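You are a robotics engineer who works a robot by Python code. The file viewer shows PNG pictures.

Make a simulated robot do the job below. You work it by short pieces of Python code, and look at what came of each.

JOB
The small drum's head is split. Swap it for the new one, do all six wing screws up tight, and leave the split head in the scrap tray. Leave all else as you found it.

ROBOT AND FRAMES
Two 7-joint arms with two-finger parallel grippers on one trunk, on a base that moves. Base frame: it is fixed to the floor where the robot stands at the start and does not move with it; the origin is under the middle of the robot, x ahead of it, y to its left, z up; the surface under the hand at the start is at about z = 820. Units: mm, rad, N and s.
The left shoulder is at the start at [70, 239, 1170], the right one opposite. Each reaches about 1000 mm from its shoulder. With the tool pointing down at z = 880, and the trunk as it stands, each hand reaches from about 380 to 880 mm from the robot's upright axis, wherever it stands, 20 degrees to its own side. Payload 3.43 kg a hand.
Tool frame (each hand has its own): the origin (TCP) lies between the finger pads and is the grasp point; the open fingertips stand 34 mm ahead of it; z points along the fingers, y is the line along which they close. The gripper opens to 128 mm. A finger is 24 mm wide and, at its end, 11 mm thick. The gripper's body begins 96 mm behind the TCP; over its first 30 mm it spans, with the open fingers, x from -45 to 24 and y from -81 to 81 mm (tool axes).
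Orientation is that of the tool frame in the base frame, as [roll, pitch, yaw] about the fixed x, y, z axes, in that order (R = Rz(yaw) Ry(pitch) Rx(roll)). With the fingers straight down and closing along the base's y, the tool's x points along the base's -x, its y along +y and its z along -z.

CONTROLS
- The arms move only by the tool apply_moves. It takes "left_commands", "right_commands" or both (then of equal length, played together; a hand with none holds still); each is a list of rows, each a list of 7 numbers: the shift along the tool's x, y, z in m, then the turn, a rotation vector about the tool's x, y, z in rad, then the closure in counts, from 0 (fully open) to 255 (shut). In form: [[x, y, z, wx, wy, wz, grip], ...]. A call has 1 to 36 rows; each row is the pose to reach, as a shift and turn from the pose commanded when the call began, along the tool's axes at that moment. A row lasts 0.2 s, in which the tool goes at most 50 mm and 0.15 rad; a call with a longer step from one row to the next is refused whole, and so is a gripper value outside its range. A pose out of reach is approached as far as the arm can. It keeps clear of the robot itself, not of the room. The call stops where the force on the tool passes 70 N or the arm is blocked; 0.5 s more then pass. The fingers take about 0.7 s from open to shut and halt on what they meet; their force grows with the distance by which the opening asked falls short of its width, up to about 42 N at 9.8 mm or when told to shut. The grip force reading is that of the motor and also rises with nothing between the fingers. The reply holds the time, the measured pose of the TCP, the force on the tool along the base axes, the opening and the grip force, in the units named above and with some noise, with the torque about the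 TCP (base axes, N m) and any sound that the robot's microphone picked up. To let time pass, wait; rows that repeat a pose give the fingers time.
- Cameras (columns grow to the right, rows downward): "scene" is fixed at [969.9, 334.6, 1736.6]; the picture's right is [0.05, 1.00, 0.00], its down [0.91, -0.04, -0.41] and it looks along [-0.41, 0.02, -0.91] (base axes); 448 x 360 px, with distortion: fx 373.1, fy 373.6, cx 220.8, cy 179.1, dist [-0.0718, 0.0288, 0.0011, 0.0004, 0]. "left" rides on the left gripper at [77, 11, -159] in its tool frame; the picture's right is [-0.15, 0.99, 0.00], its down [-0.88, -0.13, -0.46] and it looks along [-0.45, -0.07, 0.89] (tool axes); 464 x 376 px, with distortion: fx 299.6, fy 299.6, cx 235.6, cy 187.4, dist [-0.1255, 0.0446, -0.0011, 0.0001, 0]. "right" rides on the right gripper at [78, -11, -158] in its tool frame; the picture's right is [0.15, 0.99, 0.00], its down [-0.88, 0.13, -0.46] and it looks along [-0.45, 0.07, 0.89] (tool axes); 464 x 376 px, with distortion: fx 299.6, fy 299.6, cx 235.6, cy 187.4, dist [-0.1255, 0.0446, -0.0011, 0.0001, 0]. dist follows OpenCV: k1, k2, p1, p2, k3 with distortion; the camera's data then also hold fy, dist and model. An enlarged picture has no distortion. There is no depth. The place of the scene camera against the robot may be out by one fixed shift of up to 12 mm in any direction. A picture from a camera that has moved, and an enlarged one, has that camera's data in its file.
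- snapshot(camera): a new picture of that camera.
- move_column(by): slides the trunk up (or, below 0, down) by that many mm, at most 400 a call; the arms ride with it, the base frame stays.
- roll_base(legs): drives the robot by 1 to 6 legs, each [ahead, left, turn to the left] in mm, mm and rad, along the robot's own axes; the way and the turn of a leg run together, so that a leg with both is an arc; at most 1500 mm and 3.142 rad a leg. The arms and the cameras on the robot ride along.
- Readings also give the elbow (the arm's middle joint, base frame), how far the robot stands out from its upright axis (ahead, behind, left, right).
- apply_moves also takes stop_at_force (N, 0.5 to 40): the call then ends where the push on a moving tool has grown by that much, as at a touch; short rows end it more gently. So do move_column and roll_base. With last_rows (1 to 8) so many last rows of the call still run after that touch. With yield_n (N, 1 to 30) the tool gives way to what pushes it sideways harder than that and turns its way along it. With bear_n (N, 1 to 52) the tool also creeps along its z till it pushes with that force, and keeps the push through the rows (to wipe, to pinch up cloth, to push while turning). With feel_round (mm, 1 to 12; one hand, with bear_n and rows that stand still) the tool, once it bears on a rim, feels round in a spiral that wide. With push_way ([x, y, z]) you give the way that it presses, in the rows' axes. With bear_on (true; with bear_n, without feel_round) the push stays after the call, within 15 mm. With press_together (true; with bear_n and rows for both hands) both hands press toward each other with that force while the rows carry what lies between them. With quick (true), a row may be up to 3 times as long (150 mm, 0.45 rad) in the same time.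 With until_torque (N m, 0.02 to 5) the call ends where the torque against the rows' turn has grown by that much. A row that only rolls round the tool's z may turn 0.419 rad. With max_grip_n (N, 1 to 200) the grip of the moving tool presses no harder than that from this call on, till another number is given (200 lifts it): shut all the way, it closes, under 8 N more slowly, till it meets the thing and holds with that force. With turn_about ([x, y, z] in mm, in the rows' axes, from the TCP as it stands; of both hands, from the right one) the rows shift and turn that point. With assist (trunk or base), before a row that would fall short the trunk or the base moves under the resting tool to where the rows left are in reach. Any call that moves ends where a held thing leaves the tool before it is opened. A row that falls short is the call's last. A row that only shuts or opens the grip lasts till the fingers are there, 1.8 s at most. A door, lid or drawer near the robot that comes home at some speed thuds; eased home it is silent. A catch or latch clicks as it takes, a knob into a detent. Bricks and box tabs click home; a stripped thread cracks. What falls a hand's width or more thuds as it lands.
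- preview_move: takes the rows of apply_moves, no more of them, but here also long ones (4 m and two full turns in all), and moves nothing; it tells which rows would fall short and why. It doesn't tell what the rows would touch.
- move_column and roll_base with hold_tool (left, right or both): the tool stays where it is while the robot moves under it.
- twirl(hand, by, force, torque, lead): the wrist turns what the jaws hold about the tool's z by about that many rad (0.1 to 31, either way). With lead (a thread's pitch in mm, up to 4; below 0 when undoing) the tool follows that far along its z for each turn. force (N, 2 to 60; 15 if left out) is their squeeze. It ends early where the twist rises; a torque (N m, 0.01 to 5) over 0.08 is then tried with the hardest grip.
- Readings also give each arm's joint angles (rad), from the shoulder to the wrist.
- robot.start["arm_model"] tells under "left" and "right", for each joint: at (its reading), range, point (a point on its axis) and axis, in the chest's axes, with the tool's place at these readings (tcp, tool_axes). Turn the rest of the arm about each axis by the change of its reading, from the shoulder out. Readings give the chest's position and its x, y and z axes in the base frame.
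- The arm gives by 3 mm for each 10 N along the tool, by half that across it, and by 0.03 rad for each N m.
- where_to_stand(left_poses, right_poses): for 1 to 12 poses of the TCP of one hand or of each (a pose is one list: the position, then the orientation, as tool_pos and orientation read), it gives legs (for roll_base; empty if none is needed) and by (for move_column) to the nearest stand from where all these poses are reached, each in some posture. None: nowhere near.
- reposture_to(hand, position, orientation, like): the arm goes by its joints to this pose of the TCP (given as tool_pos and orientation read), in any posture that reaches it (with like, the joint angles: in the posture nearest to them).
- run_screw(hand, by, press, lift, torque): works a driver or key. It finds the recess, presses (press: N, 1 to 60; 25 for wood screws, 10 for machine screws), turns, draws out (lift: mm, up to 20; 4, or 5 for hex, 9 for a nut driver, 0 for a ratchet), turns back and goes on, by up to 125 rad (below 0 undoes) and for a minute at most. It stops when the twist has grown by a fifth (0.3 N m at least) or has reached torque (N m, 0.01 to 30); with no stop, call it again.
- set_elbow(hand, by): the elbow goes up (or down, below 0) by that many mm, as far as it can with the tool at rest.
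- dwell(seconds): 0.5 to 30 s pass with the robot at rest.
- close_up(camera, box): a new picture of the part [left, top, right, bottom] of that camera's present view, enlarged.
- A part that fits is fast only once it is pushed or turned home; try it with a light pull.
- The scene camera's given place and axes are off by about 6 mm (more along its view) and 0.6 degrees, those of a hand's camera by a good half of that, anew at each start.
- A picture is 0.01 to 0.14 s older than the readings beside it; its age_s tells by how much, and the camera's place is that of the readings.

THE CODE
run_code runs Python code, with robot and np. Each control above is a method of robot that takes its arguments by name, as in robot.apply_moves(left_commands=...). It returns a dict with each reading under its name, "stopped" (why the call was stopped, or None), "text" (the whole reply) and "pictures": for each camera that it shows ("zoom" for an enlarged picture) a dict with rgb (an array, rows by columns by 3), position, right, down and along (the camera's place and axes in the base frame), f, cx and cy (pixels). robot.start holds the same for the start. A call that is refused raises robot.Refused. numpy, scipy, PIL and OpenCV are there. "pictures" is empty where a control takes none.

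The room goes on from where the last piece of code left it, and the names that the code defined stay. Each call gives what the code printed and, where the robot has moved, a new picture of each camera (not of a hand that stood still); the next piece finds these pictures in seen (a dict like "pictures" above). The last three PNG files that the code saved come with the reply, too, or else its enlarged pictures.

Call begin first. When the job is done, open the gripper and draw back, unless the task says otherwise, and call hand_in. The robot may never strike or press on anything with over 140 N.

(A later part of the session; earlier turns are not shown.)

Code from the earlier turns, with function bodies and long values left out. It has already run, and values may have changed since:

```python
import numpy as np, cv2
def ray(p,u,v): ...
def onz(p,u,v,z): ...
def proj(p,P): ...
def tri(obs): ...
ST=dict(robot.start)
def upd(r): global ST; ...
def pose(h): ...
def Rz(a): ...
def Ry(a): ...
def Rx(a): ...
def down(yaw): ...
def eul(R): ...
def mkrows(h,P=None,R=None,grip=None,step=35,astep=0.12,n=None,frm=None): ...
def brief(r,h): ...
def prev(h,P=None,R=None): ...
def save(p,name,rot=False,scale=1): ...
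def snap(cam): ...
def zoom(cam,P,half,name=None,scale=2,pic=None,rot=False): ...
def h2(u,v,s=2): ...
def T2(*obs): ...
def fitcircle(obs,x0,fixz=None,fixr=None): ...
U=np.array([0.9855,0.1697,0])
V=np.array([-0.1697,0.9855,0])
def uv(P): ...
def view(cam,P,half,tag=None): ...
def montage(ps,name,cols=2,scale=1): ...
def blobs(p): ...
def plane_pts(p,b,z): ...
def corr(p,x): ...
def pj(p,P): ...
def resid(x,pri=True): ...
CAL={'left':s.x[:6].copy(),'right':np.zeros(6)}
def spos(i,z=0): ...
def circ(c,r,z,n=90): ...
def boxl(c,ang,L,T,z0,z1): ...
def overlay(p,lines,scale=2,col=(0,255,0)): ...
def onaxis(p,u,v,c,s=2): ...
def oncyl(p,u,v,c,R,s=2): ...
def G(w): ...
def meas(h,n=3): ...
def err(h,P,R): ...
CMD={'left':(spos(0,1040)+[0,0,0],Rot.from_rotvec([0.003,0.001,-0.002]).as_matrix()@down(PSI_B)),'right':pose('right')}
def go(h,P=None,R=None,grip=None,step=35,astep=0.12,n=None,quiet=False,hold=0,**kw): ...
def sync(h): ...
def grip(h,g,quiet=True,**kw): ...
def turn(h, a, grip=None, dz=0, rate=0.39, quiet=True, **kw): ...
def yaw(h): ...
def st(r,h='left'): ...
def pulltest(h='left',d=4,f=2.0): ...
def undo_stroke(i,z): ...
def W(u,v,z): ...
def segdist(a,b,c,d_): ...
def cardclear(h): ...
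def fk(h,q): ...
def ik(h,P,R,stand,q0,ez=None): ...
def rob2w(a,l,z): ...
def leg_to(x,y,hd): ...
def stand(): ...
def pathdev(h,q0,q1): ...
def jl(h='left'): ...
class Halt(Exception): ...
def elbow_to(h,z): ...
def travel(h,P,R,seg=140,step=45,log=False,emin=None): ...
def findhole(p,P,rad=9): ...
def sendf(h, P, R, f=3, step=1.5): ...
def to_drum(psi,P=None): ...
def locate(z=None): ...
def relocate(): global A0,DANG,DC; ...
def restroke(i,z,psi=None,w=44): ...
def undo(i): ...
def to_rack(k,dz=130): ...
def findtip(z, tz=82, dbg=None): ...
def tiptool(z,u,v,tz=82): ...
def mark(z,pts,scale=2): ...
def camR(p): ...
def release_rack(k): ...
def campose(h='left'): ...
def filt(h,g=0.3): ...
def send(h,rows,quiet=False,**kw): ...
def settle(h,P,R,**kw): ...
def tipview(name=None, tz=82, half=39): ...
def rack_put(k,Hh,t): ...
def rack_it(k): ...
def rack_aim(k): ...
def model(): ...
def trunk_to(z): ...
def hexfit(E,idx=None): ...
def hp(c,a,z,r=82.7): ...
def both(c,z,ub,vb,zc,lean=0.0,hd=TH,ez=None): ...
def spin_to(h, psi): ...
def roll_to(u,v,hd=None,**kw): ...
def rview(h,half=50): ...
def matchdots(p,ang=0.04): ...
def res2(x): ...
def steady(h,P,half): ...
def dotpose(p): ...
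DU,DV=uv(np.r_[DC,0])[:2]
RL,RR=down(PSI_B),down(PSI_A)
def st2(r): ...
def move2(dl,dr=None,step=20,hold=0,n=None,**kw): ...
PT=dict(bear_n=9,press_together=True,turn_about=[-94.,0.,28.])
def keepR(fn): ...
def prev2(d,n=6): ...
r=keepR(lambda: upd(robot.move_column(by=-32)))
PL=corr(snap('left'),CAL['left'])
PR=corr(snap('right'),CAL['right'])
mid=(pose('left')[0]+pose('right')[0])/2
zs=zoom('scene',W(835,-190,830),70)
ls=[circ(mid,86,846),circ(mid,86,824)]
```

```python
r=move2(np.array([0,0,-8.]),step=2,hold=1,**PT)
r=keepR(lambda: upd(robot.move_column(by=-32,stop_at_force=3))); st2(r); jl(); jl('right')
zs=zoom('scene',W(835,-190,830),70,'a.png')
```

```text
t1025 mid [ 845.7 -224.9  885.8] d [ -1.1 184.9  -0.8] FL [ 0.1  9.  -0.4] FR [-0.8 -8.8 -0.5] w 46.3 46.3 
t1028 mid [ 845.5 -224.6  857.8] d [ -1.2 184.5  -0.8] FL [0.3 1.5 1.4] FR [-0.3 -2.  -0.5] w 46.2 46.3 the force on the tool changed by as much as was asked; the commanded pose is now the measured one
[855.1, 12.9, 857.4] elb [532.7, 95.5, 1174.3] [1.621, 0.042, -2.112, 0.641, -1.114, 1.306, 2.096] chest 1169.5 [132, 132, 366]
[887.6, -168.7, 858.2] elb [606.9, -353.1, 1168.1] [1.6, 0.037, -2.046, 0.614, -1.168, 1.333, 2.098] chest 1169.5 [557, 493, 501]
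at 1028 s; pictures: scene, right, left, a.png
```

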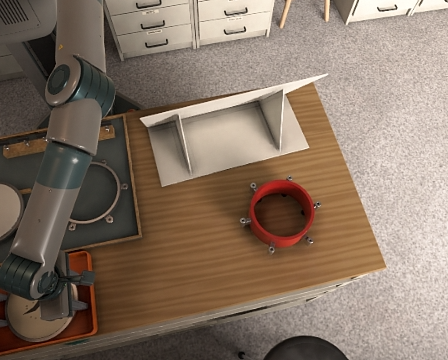

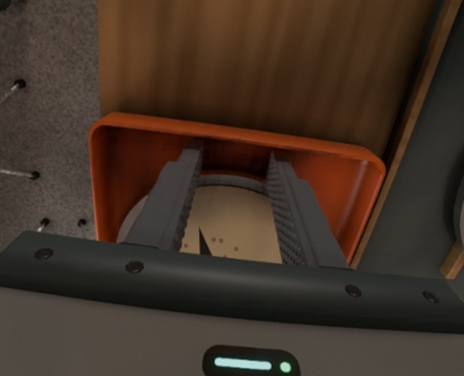

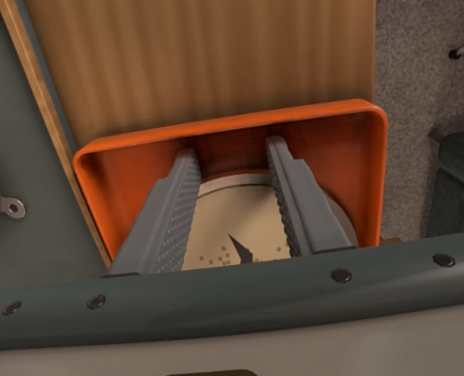

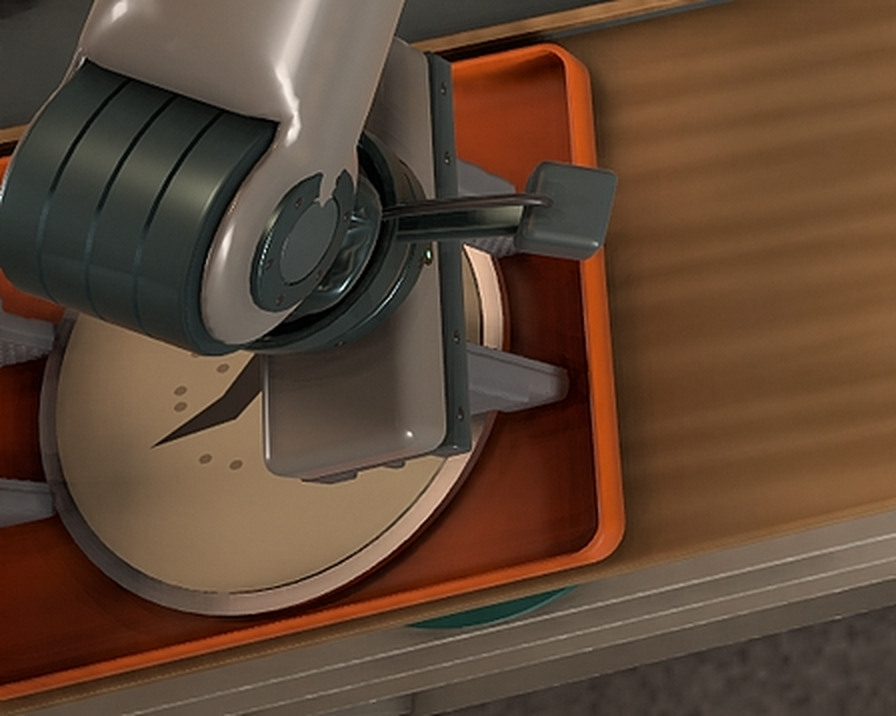

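```python
r=move2(5*V+[0,0,1.5],-5*V+[0,0,1.5],step=1,hold=1)
r=move2(np.array([0,0,45.]),step=8)
r=keepR(lambda: upd(robot.move_column(by=90))); st2(r)
r=move2(-70*U+20*V,-70*U-20*V,step=20)
r=keepR(lambda: upd(robot.move_column(by=60))); st2(r); jl(); jl('right')
zs=zoom('scene',W(835,-190,830),70,'a.png')
```

```text
t1030 mid [ 844.3 -224.3  859.2] d [  0.7 193.2  -0.1] FL [ 0.4  1.2 -0.5] FR [-0.8 -0.3  0.1] w 46.2 46.6 
t1032 mid [ 844.1 -224.6  904. ] d [ -1.  195.8  -1.1] FL [0.4 0.8 0.6] FR [-0.8  0.2 -0.9] w 46.2 46.6 
t1034 mid [ 843.8 -224.8  993. ] d [ -1.4 192.5  -0.3] FL [ 1.4 -0.5 -0.2] FR [ 0.8  0.1 -0.1] w 46.2 46.6 
t1036 mid [ 773.4 -224.5  995.6] d [  0.7 232.8   1.8] FL [0.  0.7 0.1] FR [ 0.9 -0.2  0.3] w 46.2 46.6 
t1037 mid [ 773.4 -223.9 1054.8] d [ -1.  233.9   0.1] FL [ 0.1 -0.   0.2] FR [-0.7  0.1 -0.2] w 46.2 46.6 
[779.8, 25.7, 1054.9] elb [498.2, 186.1, 1401.9] [1.805, 0.267, -2.121, 1.21, -1.18, 1.223, 2.384] chest 1318.8 [317, 289, 293]
[820.5, -204.6, 1054.8] elb [612.2, -453.6, 1389.6] [1.778, 0.271, -2.068, 1.197, -1.213, 1.253, 2.395] chest 1318.8 [704, 527, 487]
at 1037 s; pictures: scene, right, left, a.png
```

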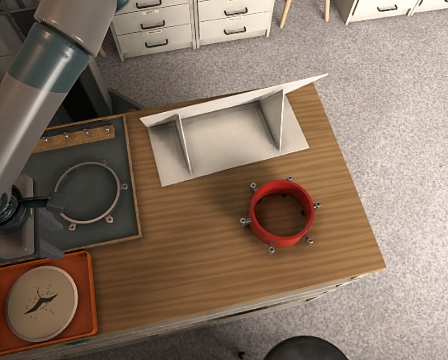

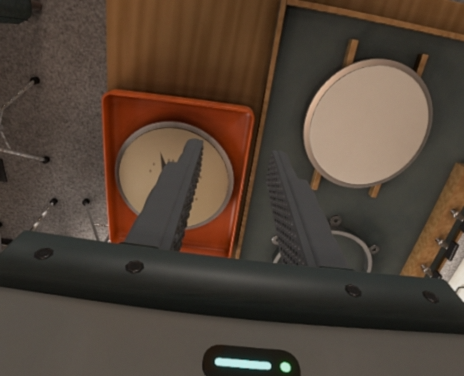

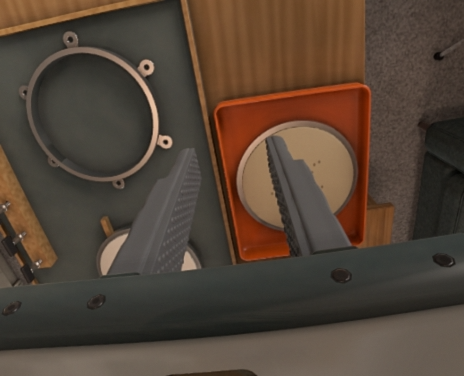

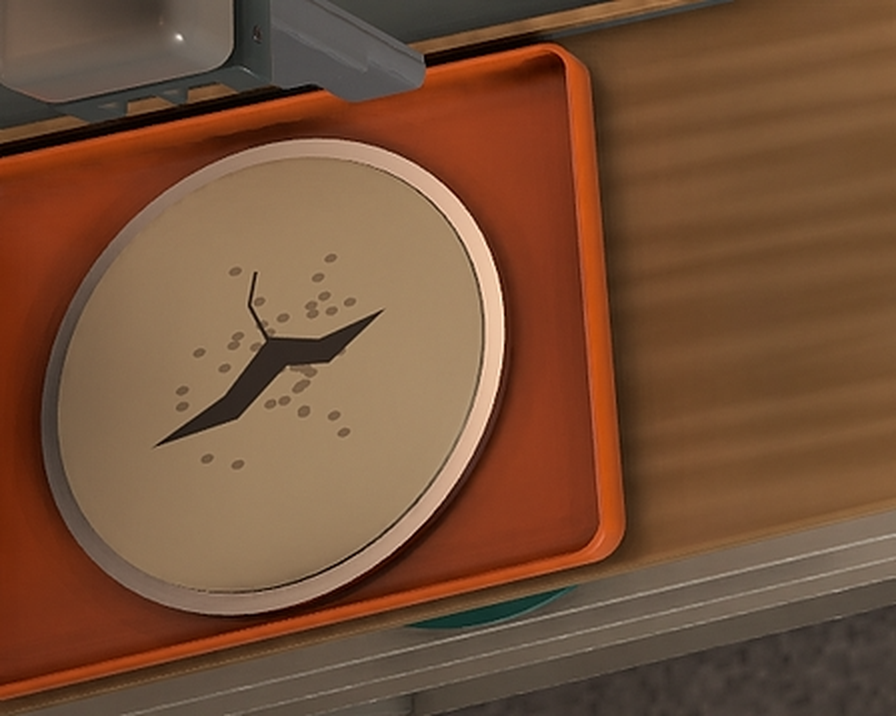

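```python
r=keepR(lambda: roll_to(-80,-345)); st2(r)
NU,NV=598.,-345.
for h,s_,R_ in (('left',1,RL),('right',-1,RR)):
    go(h,W(NU,NV+s_*105,1010),R_,quiet=True,step=20)
    go(h,W(NU,NV+s_*105,960),R_,quiet=True,step=20)
    for _ in range(3): go(h,W(NU,NV+s_*105,960),R_,quiet=True)
    jl(h)
YL=steady('left',W(NU,NV+30,845),105); YR=steady('right',W(NU,NV-30,845),105)
c=W(NU,NV,0)
montage([overlay(p,[circ(c,86,844),circ(c,77.8,847)]) for p in (YL,YR)],'a.png')
```

```text
base [ -75.961 -343.899] 0.172 None
t1040 mid [ 655.8 -341.9 1055.4] d [ -1.1 232.3  -0.5] FL [ 0.5 -0.3  0. ] FR [-0.   0.9 -0.3] w 46.2 46.6 
[629.3, -134.4, 960.8] elb [406.0, 62.3, 1363.1] [1.726, 0.29, -2.19, 1.424, -1.318, 1.035, 2.592] chest 1319.0 [334, 301, 341]
[665.9, -342.0, 961.1] elb [519.9, -608.5, 1351.9] [1.695, 0.311, -2.135, 1.415, -1.349, 1.075, 2.585] chest 1319.0 [843, 562, 551]
at 1048 s; pictures: scene, right, left, a.png
```

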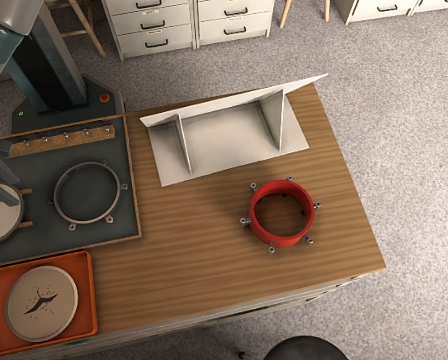

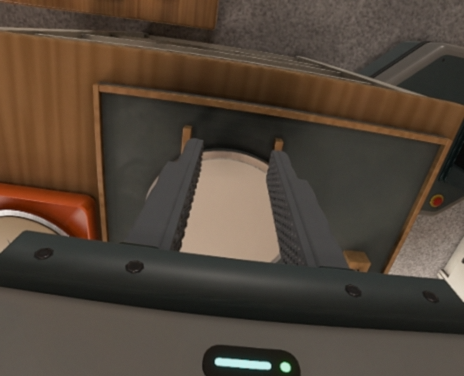

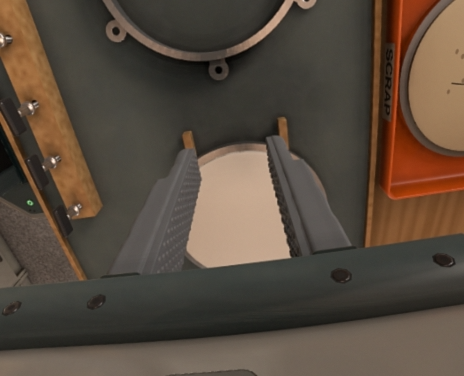

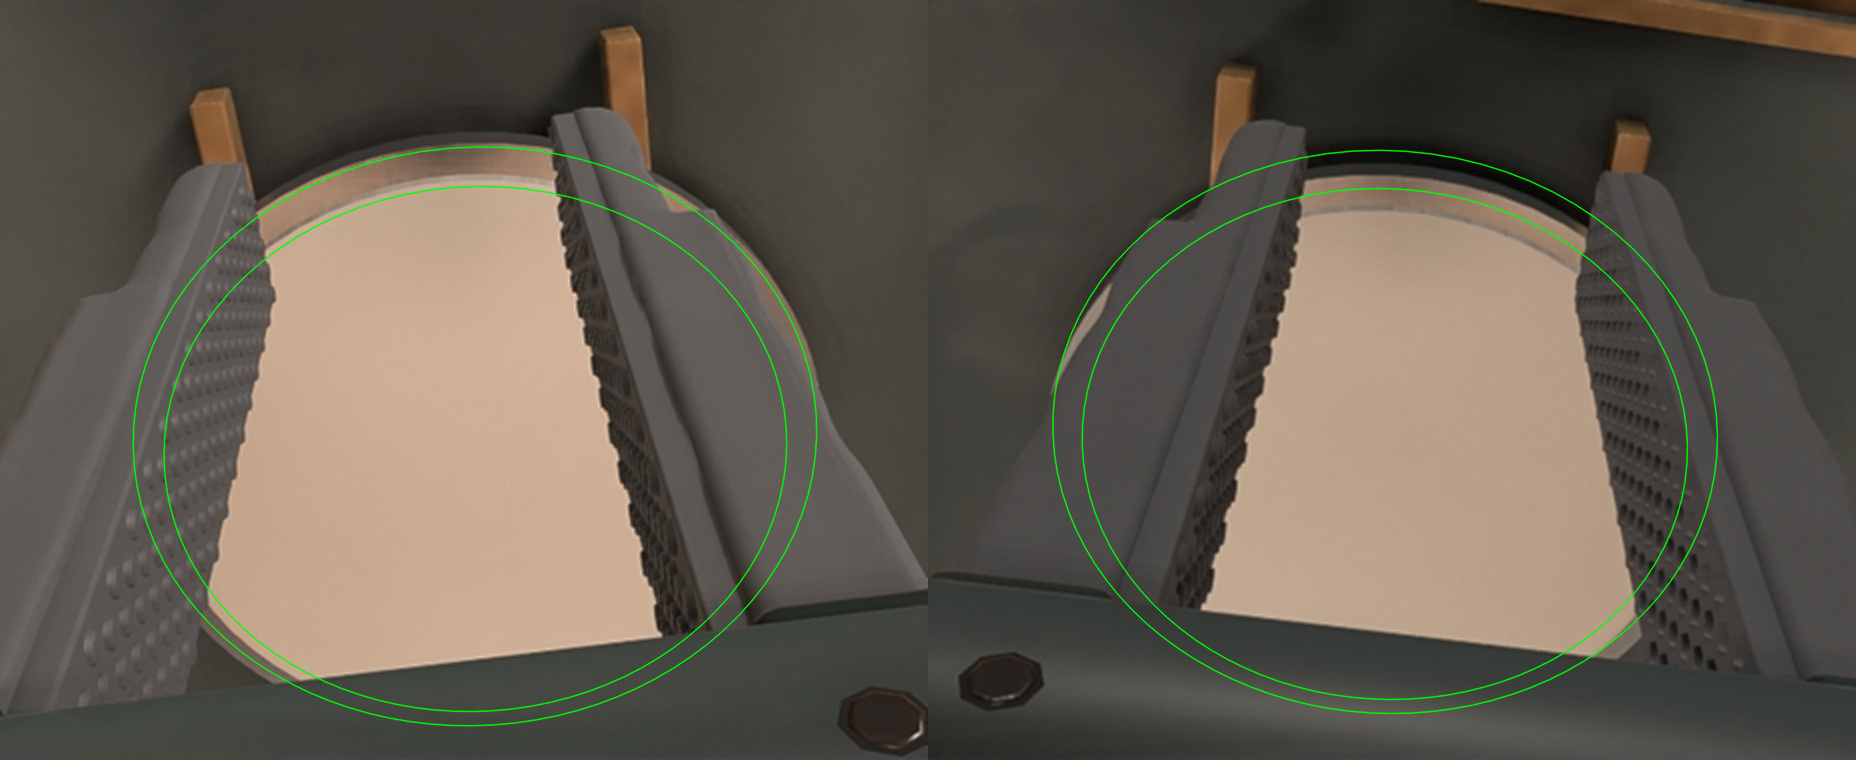

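```python
NV=-342.
res={}
for h,s_,R_ in (('left',1,RL),('right',-1,RR)):
    go(h,W(NU,NV+s_*90,900),R_,quiet=True,step=15); go(h,W(NU,NV+s_*90,893),R_,quiet=True)
    r=sendf(h,W(NU,NV+s_*90,872),R_,f=2.0,step=0.7); st(r,h)
    res[h]=pose(h)[0]
    go(h,W(NU,NV+s_*90,895),R_,quiet=True); go(h,W(NU,NV+s_*102,895),R_,quiet=True)
    for _ in range(2): go(h,W(NU,NV+s_*102,895),R_,quiet=True)
YL=steady('left',W(NU,NV+85,845),80); YR=steady('right',W(NU,NV-85,845),80)
c=W(NU,NV,0); zr=np.mean([v[2] for v in res.values()])-34; print('ring top',zr)
montage([overlay(p,[circ(c,86,zr+2.6),circ(c,77.8,zr+5.6)]) for p in (YL,YR)],'a.png')
```

```text
t1055 yaw 4.884 [632.6, -146.9, 881.9] F [-0.4, 1.1, 0.6] T [0.04, 0.0, -0.01] w 46.2 elb 1305.3 stopped in row 19 (left hand): the force on the tool changed []
  t1064 yaw 1.744 [662.6, -324.9, 880.9] F [0.2, 0.0, 0.9] T [0.02, 0.0, -0.03] w 46.4 elb 1297.5 stopped in row 20 (right hand): the force on the tool change []
ring top 847.4
at 1066 s; pictures: scene, right, left, a.png
```

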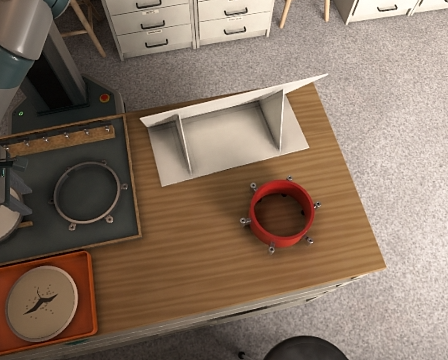

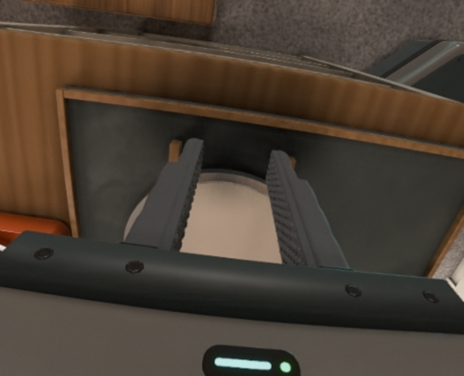

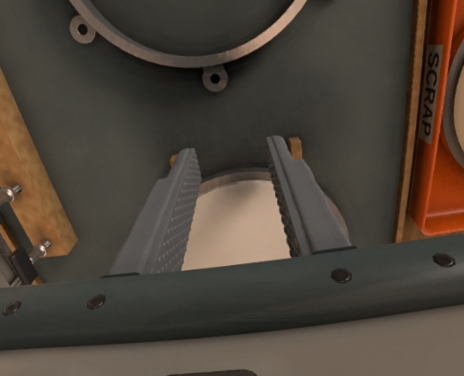

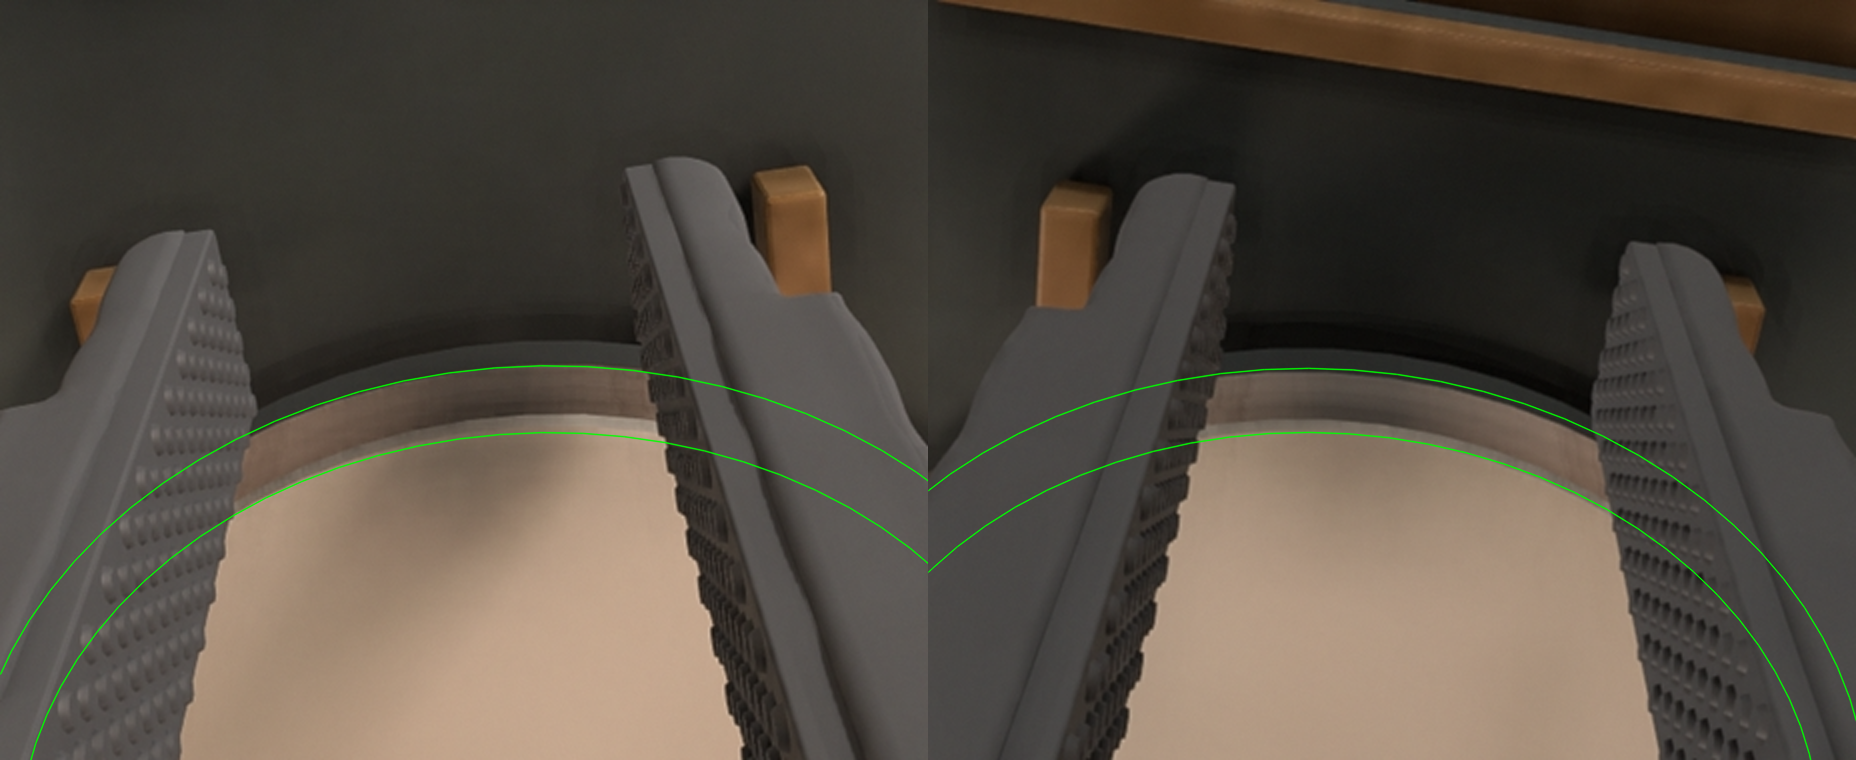

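```python
for h,s_,R_ in (('left',1,RL),('right',-1,RR)):
    r=sendf(h,W(NU,NV+s_*100,871),R_,f=3,step=2); st(r,h)
    if r['stopped']: raise Halt('touch')
move2(-3.5*V,3.5*V,step=1,hold=2)
for k in range(10):
    r=move2(-0.7*V,0.7*V,hold=2)
    fl,fr=np.array(r['left_contact_force'])@V,np.array(r['right_contact_force'])@V
    if min(fl,-fr)>2.5 or max(fl,-fr)>6: break
r=move2(np.zeros(3),hold=5,**PT)
ZG=(pose('left')[0][2]+pose('right')[0][2])/2
r=move2(np.array([0,0,40.]),step=4,hold=2,**PT)
print(r['left_orientation'],r['right_orientation'],ZG)
```

```text
t1069 yaw 4.883 [630.5, -136.5, 871.2] F [-0.1, -0.8, 0.9] T [-0.05, 0.02, 0.02] w 46.2 elb 1301.0  []
  t1072 yaw 1.744 [664.2, -333.7, 870.8] F [0.8, 0.4, -0.6] T [0.02, 0.01, 0.0] w 46.4 elb 1286.6  []
t1074 mid [ 598.1 -341.7  871.4] d [  0.2 194.2   0.2] FL [ 0.1 -0.2 -0.5] FR [-0.7  0.2  0. ] w 46.2 46.4 
t1074 mid [ 598.7 -342.   870.8] d [ -1.  190.7  -0.7] FL [ 0.2 -0.4 -0.2] FR [-0.4  0.8 -0.3] w 46.2 46.4 
t1075 mid [ 598.  -341.4  871.3] d [ -1.6 191.6  -0.4] FL [ 0.5 -0.6 -0.2] FR [1.1 0.  0.1] w 46.2 46.4 
t1076 mid [ 598.1 -341.3  871.2] d [ -1.9 191.2  -0.5] FL [ 0.2 -0.1 -0.8] FR [-0.3  0.1  0.2] w 46.2 46.4 
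t1077 mid [ 597.7 -341.9  871.9] d [ -2.2 189.    1.2] FL [-0.1 -0.3  0.3] FR [-0.4 -0.  -0.3] w 46.2 46.4 
t1078 mid [ 597.7 -341.   871.7] d [ -1.7 186.2   2. ] FL [-0.2  1.6  0.2] FR [ 0.7 -1.3  0.9] w 46.2 46.4 
t1078 mid [ 597.8 -340.9  871.7] d [ -2.1 185.9   2. ] FL [0.8 2.7 0.4] FR [ 0.2 -3.   0.6] w 46.2 46.4 
t1080 mid [ 599.  -341.1  871.6] d [  0.8 185.9   0.9] FL [-0.1  8.8  1.6] FR [-0.6 -9.4  1.4] w 46.2 46.2 
t1082 mid [ 598.4 -341.4  911.2] d [  0.6 185.8   1.1] FL [ 0.3  9.8 -0.6] FR [-0.1 -9.8 -1. ] w 46.2 46.2 
[3.141, -0.015, 1.746] [3.137, -0.01, -1.402] 871.6500000000001
at 1082 s; pictures: scene, right, left
```

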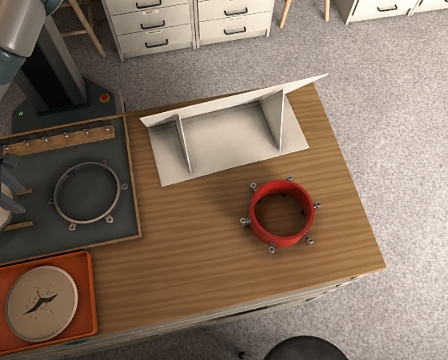

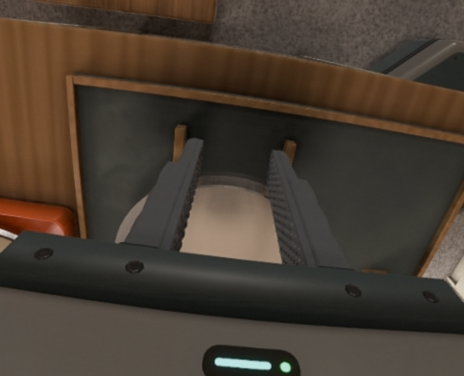

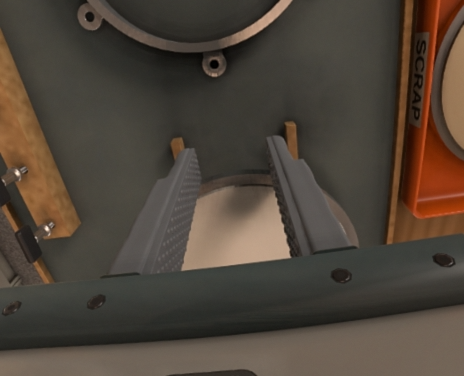

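```python
r=move2(62*U+[0,0,50],step=8,hold=1,**PT)
r=keepR(lambda: upd(robot.move_column(by=25))); st2(r); jl(); jl('right')
def midp(): return (pose('left')[0]+pose('right')[0])/2
def roll_mid(u,v):
    d=Rz(ST['robot x, y, heading'][2]).T@(W(u,v,0)-midp()*[1,1,0])
    r=keepR(lambda: upd(robot.roll_base(legs=[[float(d[0]),float(d[1]),0.]]))); st2(r); print(r['robot x, y, heading'])
    if r['stopped']: raise Halt(r['stopped'])
    if min(np.array(r['left_contact_force'])@V,-np.array(r['right_contact_force'])@V)<5: raise Halt('squeeze')
roll_mid(760,-341)
roll_mid(761,0); jl(); jl('right')
```

```text
t1085 mid [ 660.4 -342.2  960.2] d [ -2.  185.6   1.1] FL [ 0.7  7.8 -0.2] FR [-0.8 -7.7 -0.6] w 46.3 46.4 
t1086 mid [ 660.6 -342.2  985.6] d [ -0.1 185.3  -0.1] FL [ 0.9  8.1 -0.1] FR [ 1.  -8.1 -0.7] w 46.3 46.4 
[693.3, -133.8, 985.6] elb [419.8, 25.0, 1357.0] [1.646, 0.197, -2.121, 1.103, -1.255, 1.143, 2.395] chest 1343.2 [340, 318, 363]
[724.8, -316.4, 985.7] elb [520.8, -558.3, 1345.6] [1.621, 0.197, -2.07, 1.089, -1.292, 1.175, 2.398] chest 1343.2 [796, 557, 542]
t1088 mid [ 761.4 -342.1  984.8] d [  0.5 184.6  -0.4] FL [-0.1  7.9 -0.3] FR [-0.9 -6.9 -1.4] w 46.3 46.4 
[79.0, -333.2, 0.169]
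t1101 mid [761.1   0.7 985.8] d [ -0.3 186.9   0.9] FL [-0.9  9.8 -0.6] FR [-0.2 -8.  -1.3] w 46.3 46.4 
[19.7, 2.1, 0.168]
[733.9, 221.9, 986.2] elb [462.3, 378.2, 1357.8] [1.646, 0.197, -2.121, 1.107, -1.255, 1.143, 2.396] chest 1343.2 [273, 216, 196]
[765.9, 37.8, 985.3] elb [562.0, -204.5, 1346.9] [1.621, 0.197, -2.07, 1.089, -1.292, 1.175, 2.398] chest 1343.2 [476, 305, 274]
at 1101 s; pictures: scene, right, left
```

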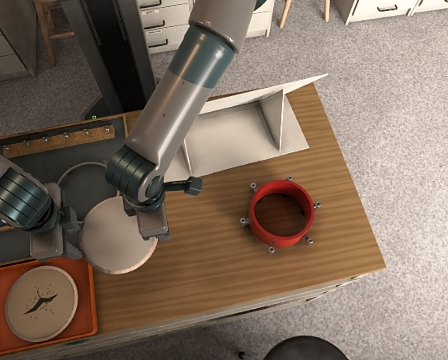

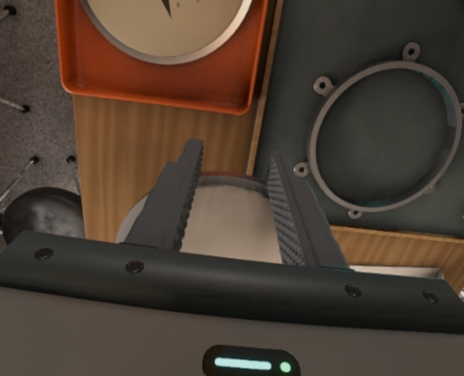

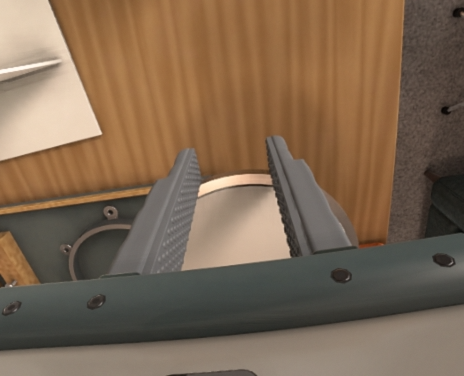

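```python
assert midp()[2]>970 and min(cardclear('left'))>170 and abs(uv(midp())[0]-761)<15
roll_mid(DU,DV); jl(); jl('right')
zs=zoom('scene',[674,495,910],65,'a.png')
```

```text
t1114 mid [762.5 380.3 985.6] d [ -0.1 186.8   0.9] FL [-0.2  7.9 -0.3] FR [ 0.5 -9.4 -0.3] w 46.3 46.4 
[-36.2, 374.1, 0.167]
[671.0, 596.2, 986.1] elb [397.6, 749.7, 1359.4] [1.646, 0.197, -2.121, 1.107, -1.255, 1.143, 2.396] chest 1342.9 [316, 229, 218]
[702.8, 412.1, 985.2] elb [500.7, 167.3, 1348.9] [1.621, 0.197, -2.07, 1.089, -1.292, 1.175, 2.398] chest 1342.9 [266, 214, 208]
at 1114 s; pictures: scene, right, left, a.png
```

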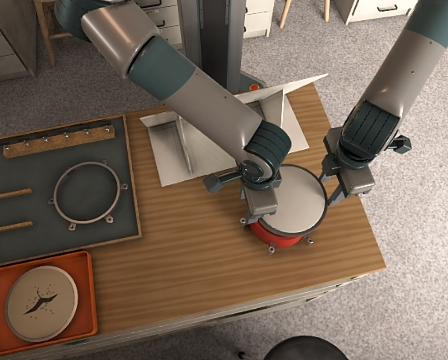

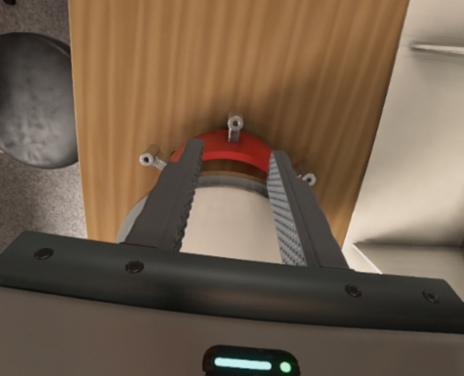

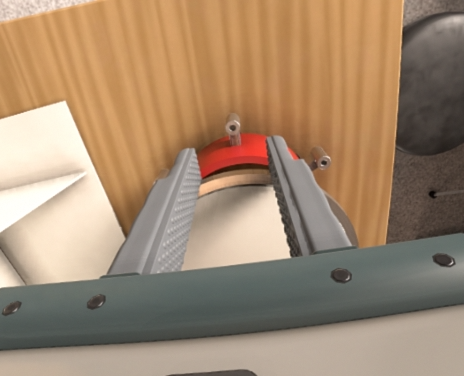

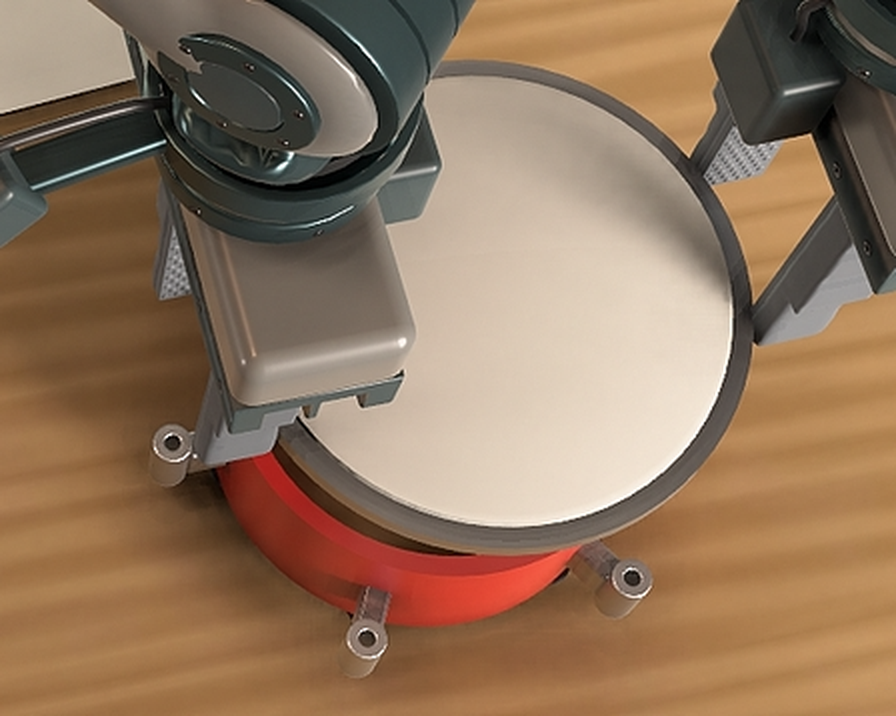

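```python
d=W(762.7,374.3,934)-midp()
r=move2(d*[1,1,0],step=2,hold=1,**PT)
r=move2(d*[0,0,1],step=5,hold=2,**PT)
def headviews():
    global YL,YR,YS
    sync('left');sync('right')
    YL=steady('left',W(DU,DV+85,885),50); YR=steady('right',W(DU,DV-85,885),50)
    YS=zoom('scene',[674,495,890],55)
    montage([YL,YR],'a.png',scale=2); save(YS,'b.png',scale=2)
cm=dict(CMD); headviews(); CMD.update(cm)
```

```text
t1116 mid [762.5 370.6 985.2] d [  0.9 185.6   1.7] FL [-0.7  9.  -0.3] FR [ 0.  -9.1 -0.5] w 46.3 46.4 
t1118 mid [763.1 370.3 934.8] d [ -0.5 186.3  -0.8] FL [ 0.9 10.  -0.5] FR [ 0.2 -9.8 -1.2] w 46.3 46.4
at 1118 s; pictures: scene, right, left, a.png, b.png
```

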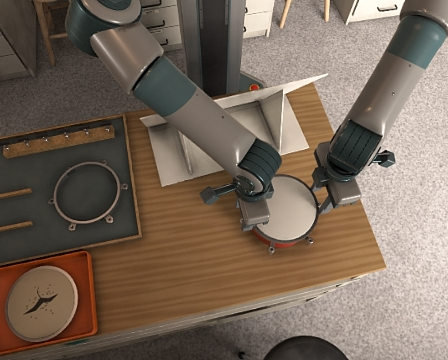

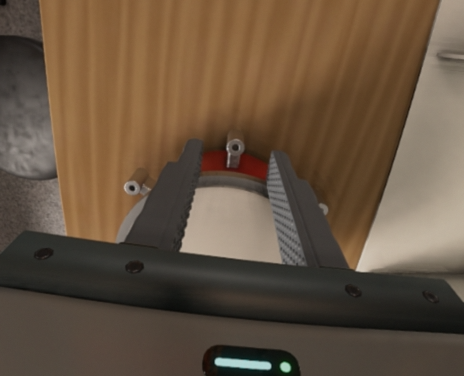

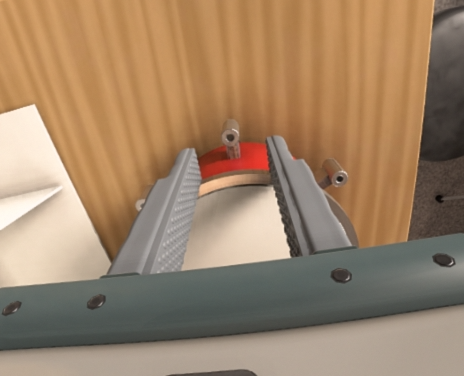

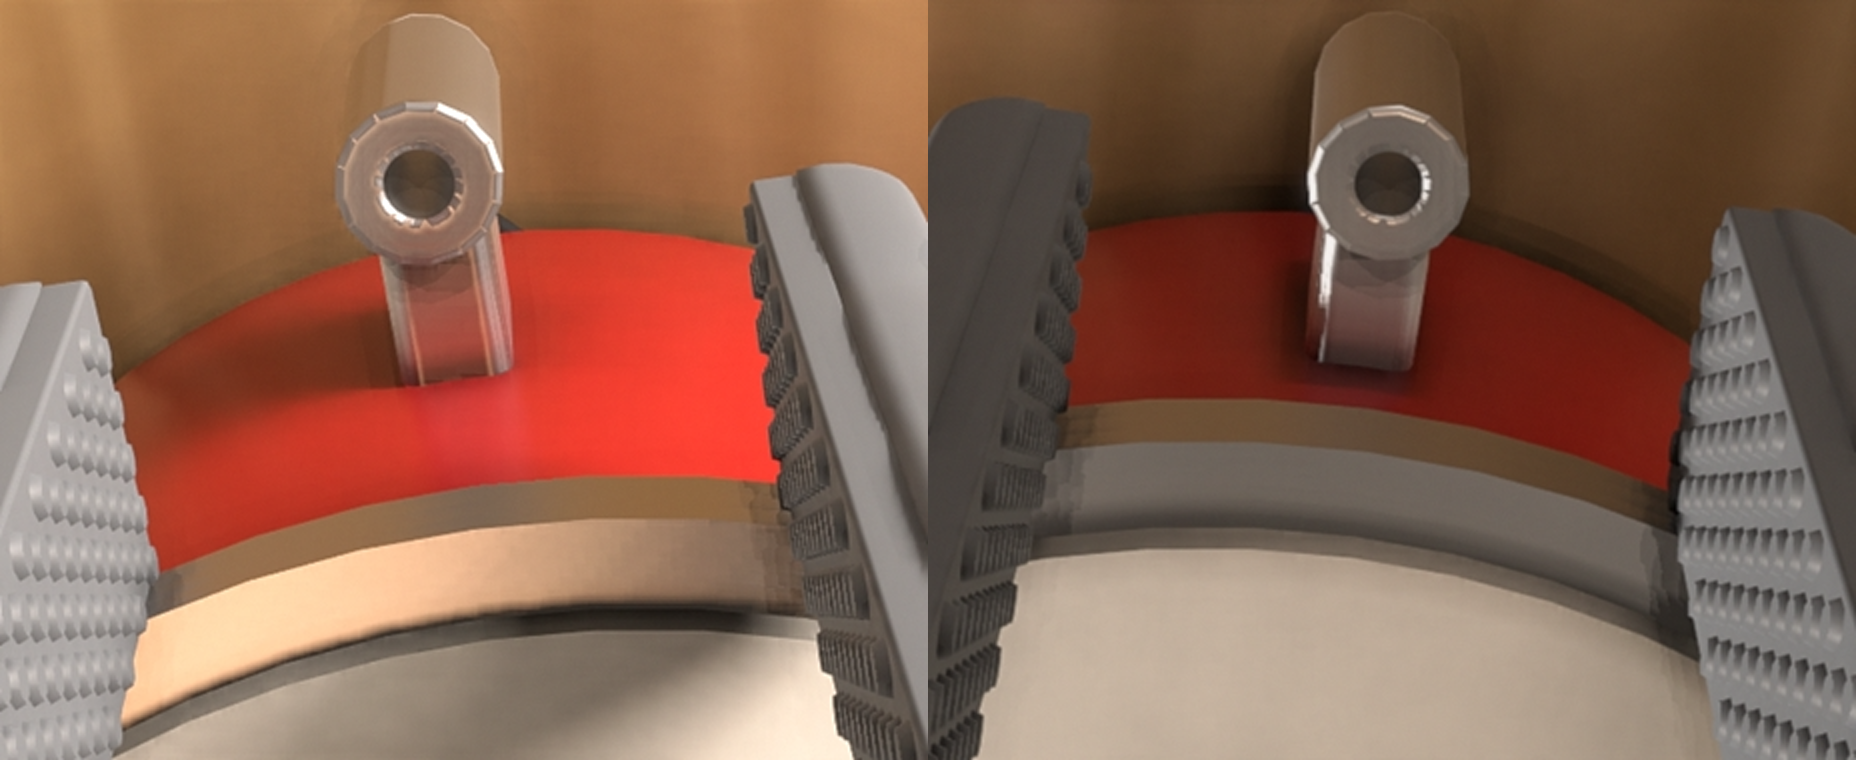

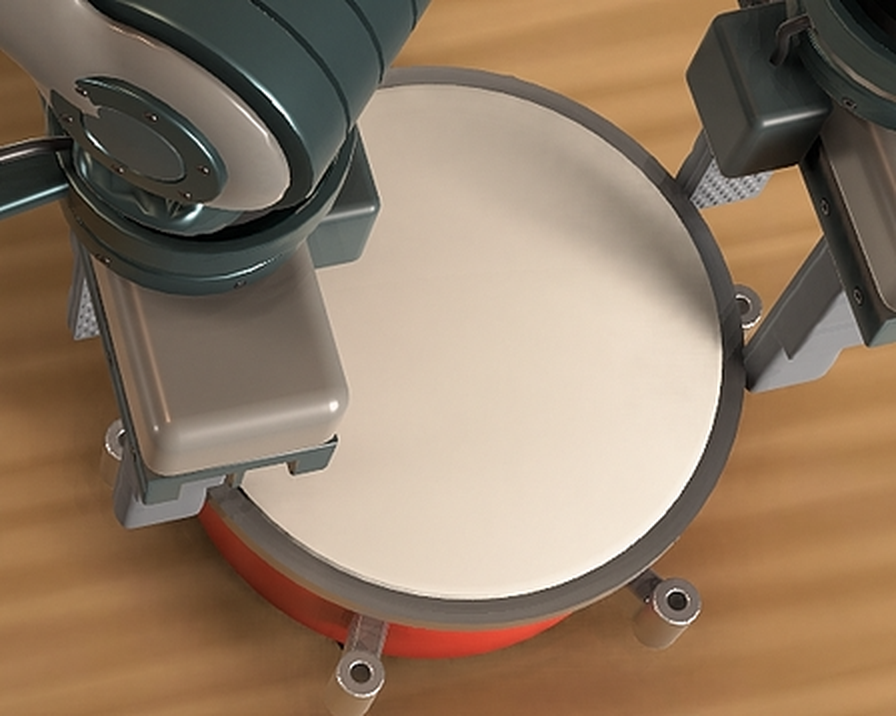

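```python
def darkblob(p,P,rad=6,amin=12,amax=40,fr=0.62):
    c=proj(p,P)[0]; s=p['f']/((P-p['position'])@p['along']); R=int(rad*s)
    im=np.asarray(p['rgb']).astype(float).mean(2); yy,xx=np.mgrid[:im.shape[0],:im.shape[1]]
    # ring template: dark disc of radius 3 in a lighter face
    best=None; k=int(6*s)+1; Y,X=np.mgrid[-k:k+1,-k:k+1]; rr=np.hypot(X,Y)/s
    T=((rr>3.3)&(rr<5.5))/((rr>3.3)&(rr<5.5)).sum()-((rr<2.8)&(rr>1.5))/((rr<2.8)&(rr>1.5)).sum()
    f=cv2.filter2D(np.log(np.minimum(im,150)+20),-1,T); f[np.hypot(xx-c[0],yy-c[1])>R]=-9
    y,x=np.unravel_index(np.argmax(f),f.shape); w=np.clip(f-0.93*f[y,x],0,None)
    return (w*xx).sum()/w.sum(),(w*yy).sum()/w.sum()
def ringedge(p,s_,zr):
    # membrane's near edge (light below, darker collar above): read along the middle line
    out=[]
    for du in (-12,0,12):
        t=np.linspace(-7,7,141); c=midp()
        pts=np.array([[*(c+du*U+s_*(np.sqrt(77.8**2-du**2)+x)*V)[:2],zr] for x in t]); q=proj(p,pts)
        from scipy.ndimage import map_coordinates,gaussian_filter1d
        g=map_coordinates(np.asarray(p['rgb']).astype(float).mean(2),[q[:,1],q[:,0]],order=1); gr=-gaussian_filter1d(g,2,order=1)
        i=np.nonzero(gr>0.25*gr.max())[0][0]; i=i+np.argmax(gr[i:i+6]); out.append(t[i])
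    return out
def head_offset():
    zr=midp()[2]-24.3+2.6+3; res=[]; mk=[]
    for p,s_,i in ((YL,1,1),(YR,-1,4)):
        b=darkblob(p,spos(i,872),rad=8); Lg=onz(p,*b,872); e=ringedge(p,s_,zr); mk.append(mark(p,[b]))
        rv=midp()@V+s_*(77.8+np.median(e))
        t=p['R'].T@(Lg-p['tcp'])
        res.append((t[1]*s_, Lg@V-rv)); print('lug',uv(Lg),'tool y',round(t[1],2),'edge',np.round(e,1),'gap',round(s_*(Lg@V-rv),2))
    montage(mk,'a.png')
    return (res[0][0]+res[1][0])/2,(res[0][1]+res[1][1])/2
print(head_offset())
q=dict(YS); q['position']=YS['position']+np.array([13.8,2.6,-3.0])
print(hexfit(np.array([onz(q,*h2(u,v),870)[:2] for u,v in [(676,600),(743,305),(360,672)]]),[0,1,5]))
print(fitcircle([(q,[(480,600),(722,345),(430,84),(600,123),(650,522),(300,546),(700,245)])],[687,498,913,77.8],fixz=913.3))
```

```text
lug [762.027 470.768 872.   ] tool y -0.81 edge [1.2 1.4 1.5] gap 21.24
lug [762.771 277.802 872.   ] tool y 0.32 edge [-0.2  0.   0.1] gap 14.73
(np.float64(-0.5627263706165717), np.float64(3.2532020132954926))
(array([685.491, 498.961]), np.float64(96.8088725498226), np.float64(0.6966786966240566), array([0.458, 0.264, 0.264]))
(array([687.707, 495.372, 913.   ,  79.614]), array([ 1. , -0.8, -1.7,  2.3, -1.1,  0.1,  0.2]))
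at 1118 s; pictures: a.png
```

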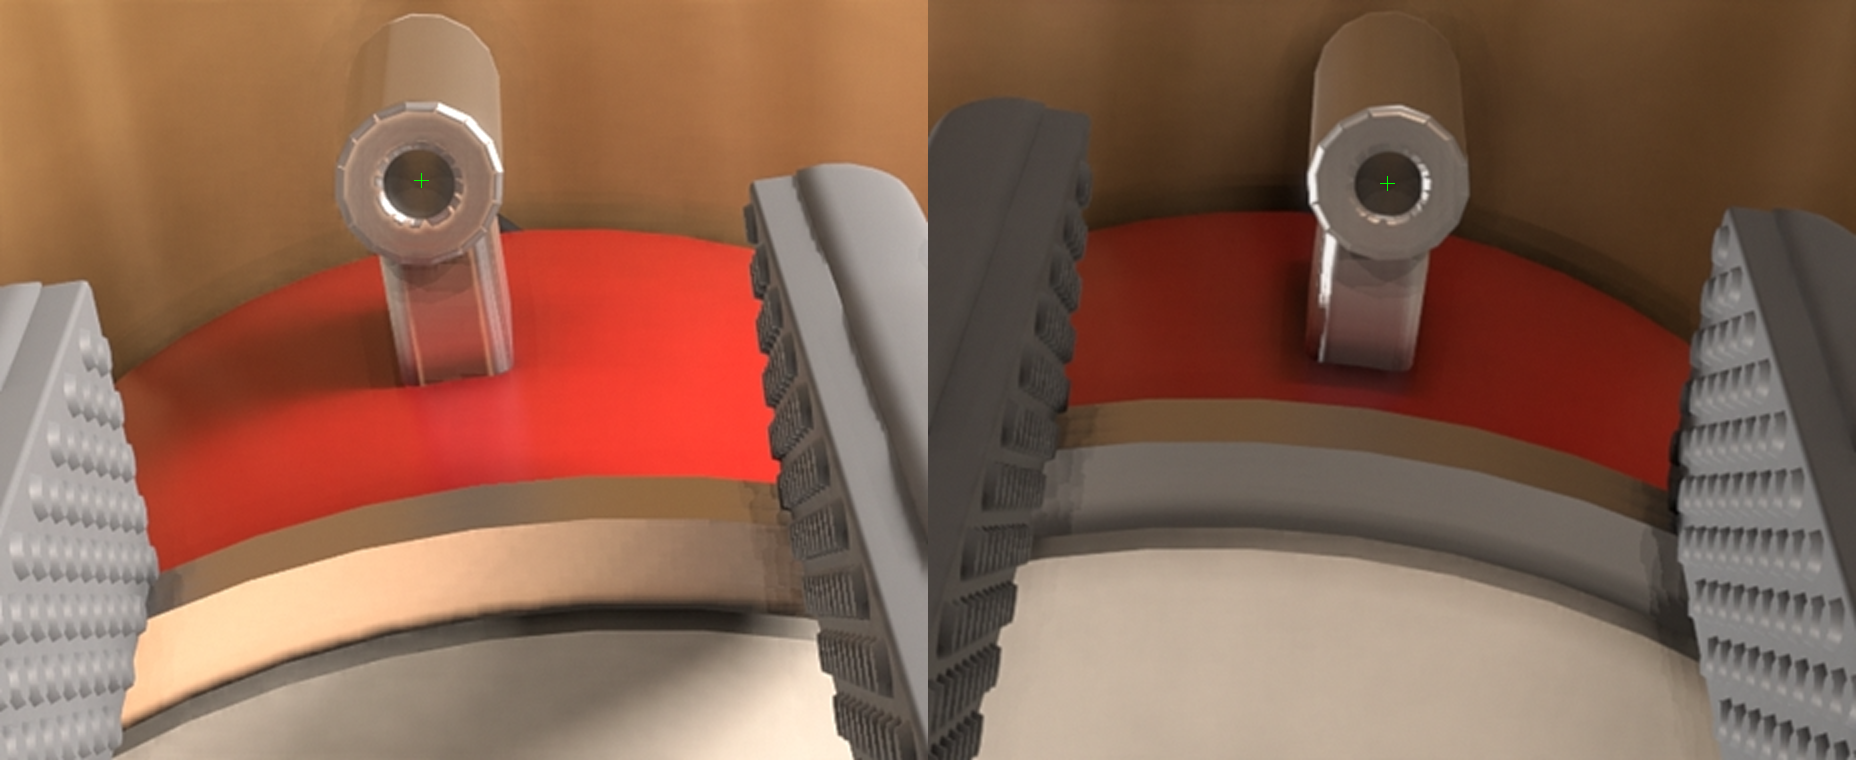

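```python
r=move2(-0.7*U+3.2*V+[0,0,-6],step=1.5,hold=2,**PT)
cm=dict(CMD); headviews(); CMD.update(cm)
print(head_offset())
```

```text
t1120 mid [761.9 373.9 928.4] d [ -2.6 185.9   1.2] FL [ 0.6  8.1 -0.4] FR [ 0.5 -8.1 -0.1] w 46.3 46.4 
lug [760.565 470.767 872.   ] tool y -0.03 edge [0.7 0.8 0.7] gap 18.33
lug [763.402 278.228 872.   ] tool y -0.52 edge [0.  0.3 0.6] gap 17.61
(np.float64(0.24214770883817568), np.float64(0.3586101403201951))
at 1120 s; pictures: scene, right, left, b.png, a.png
```

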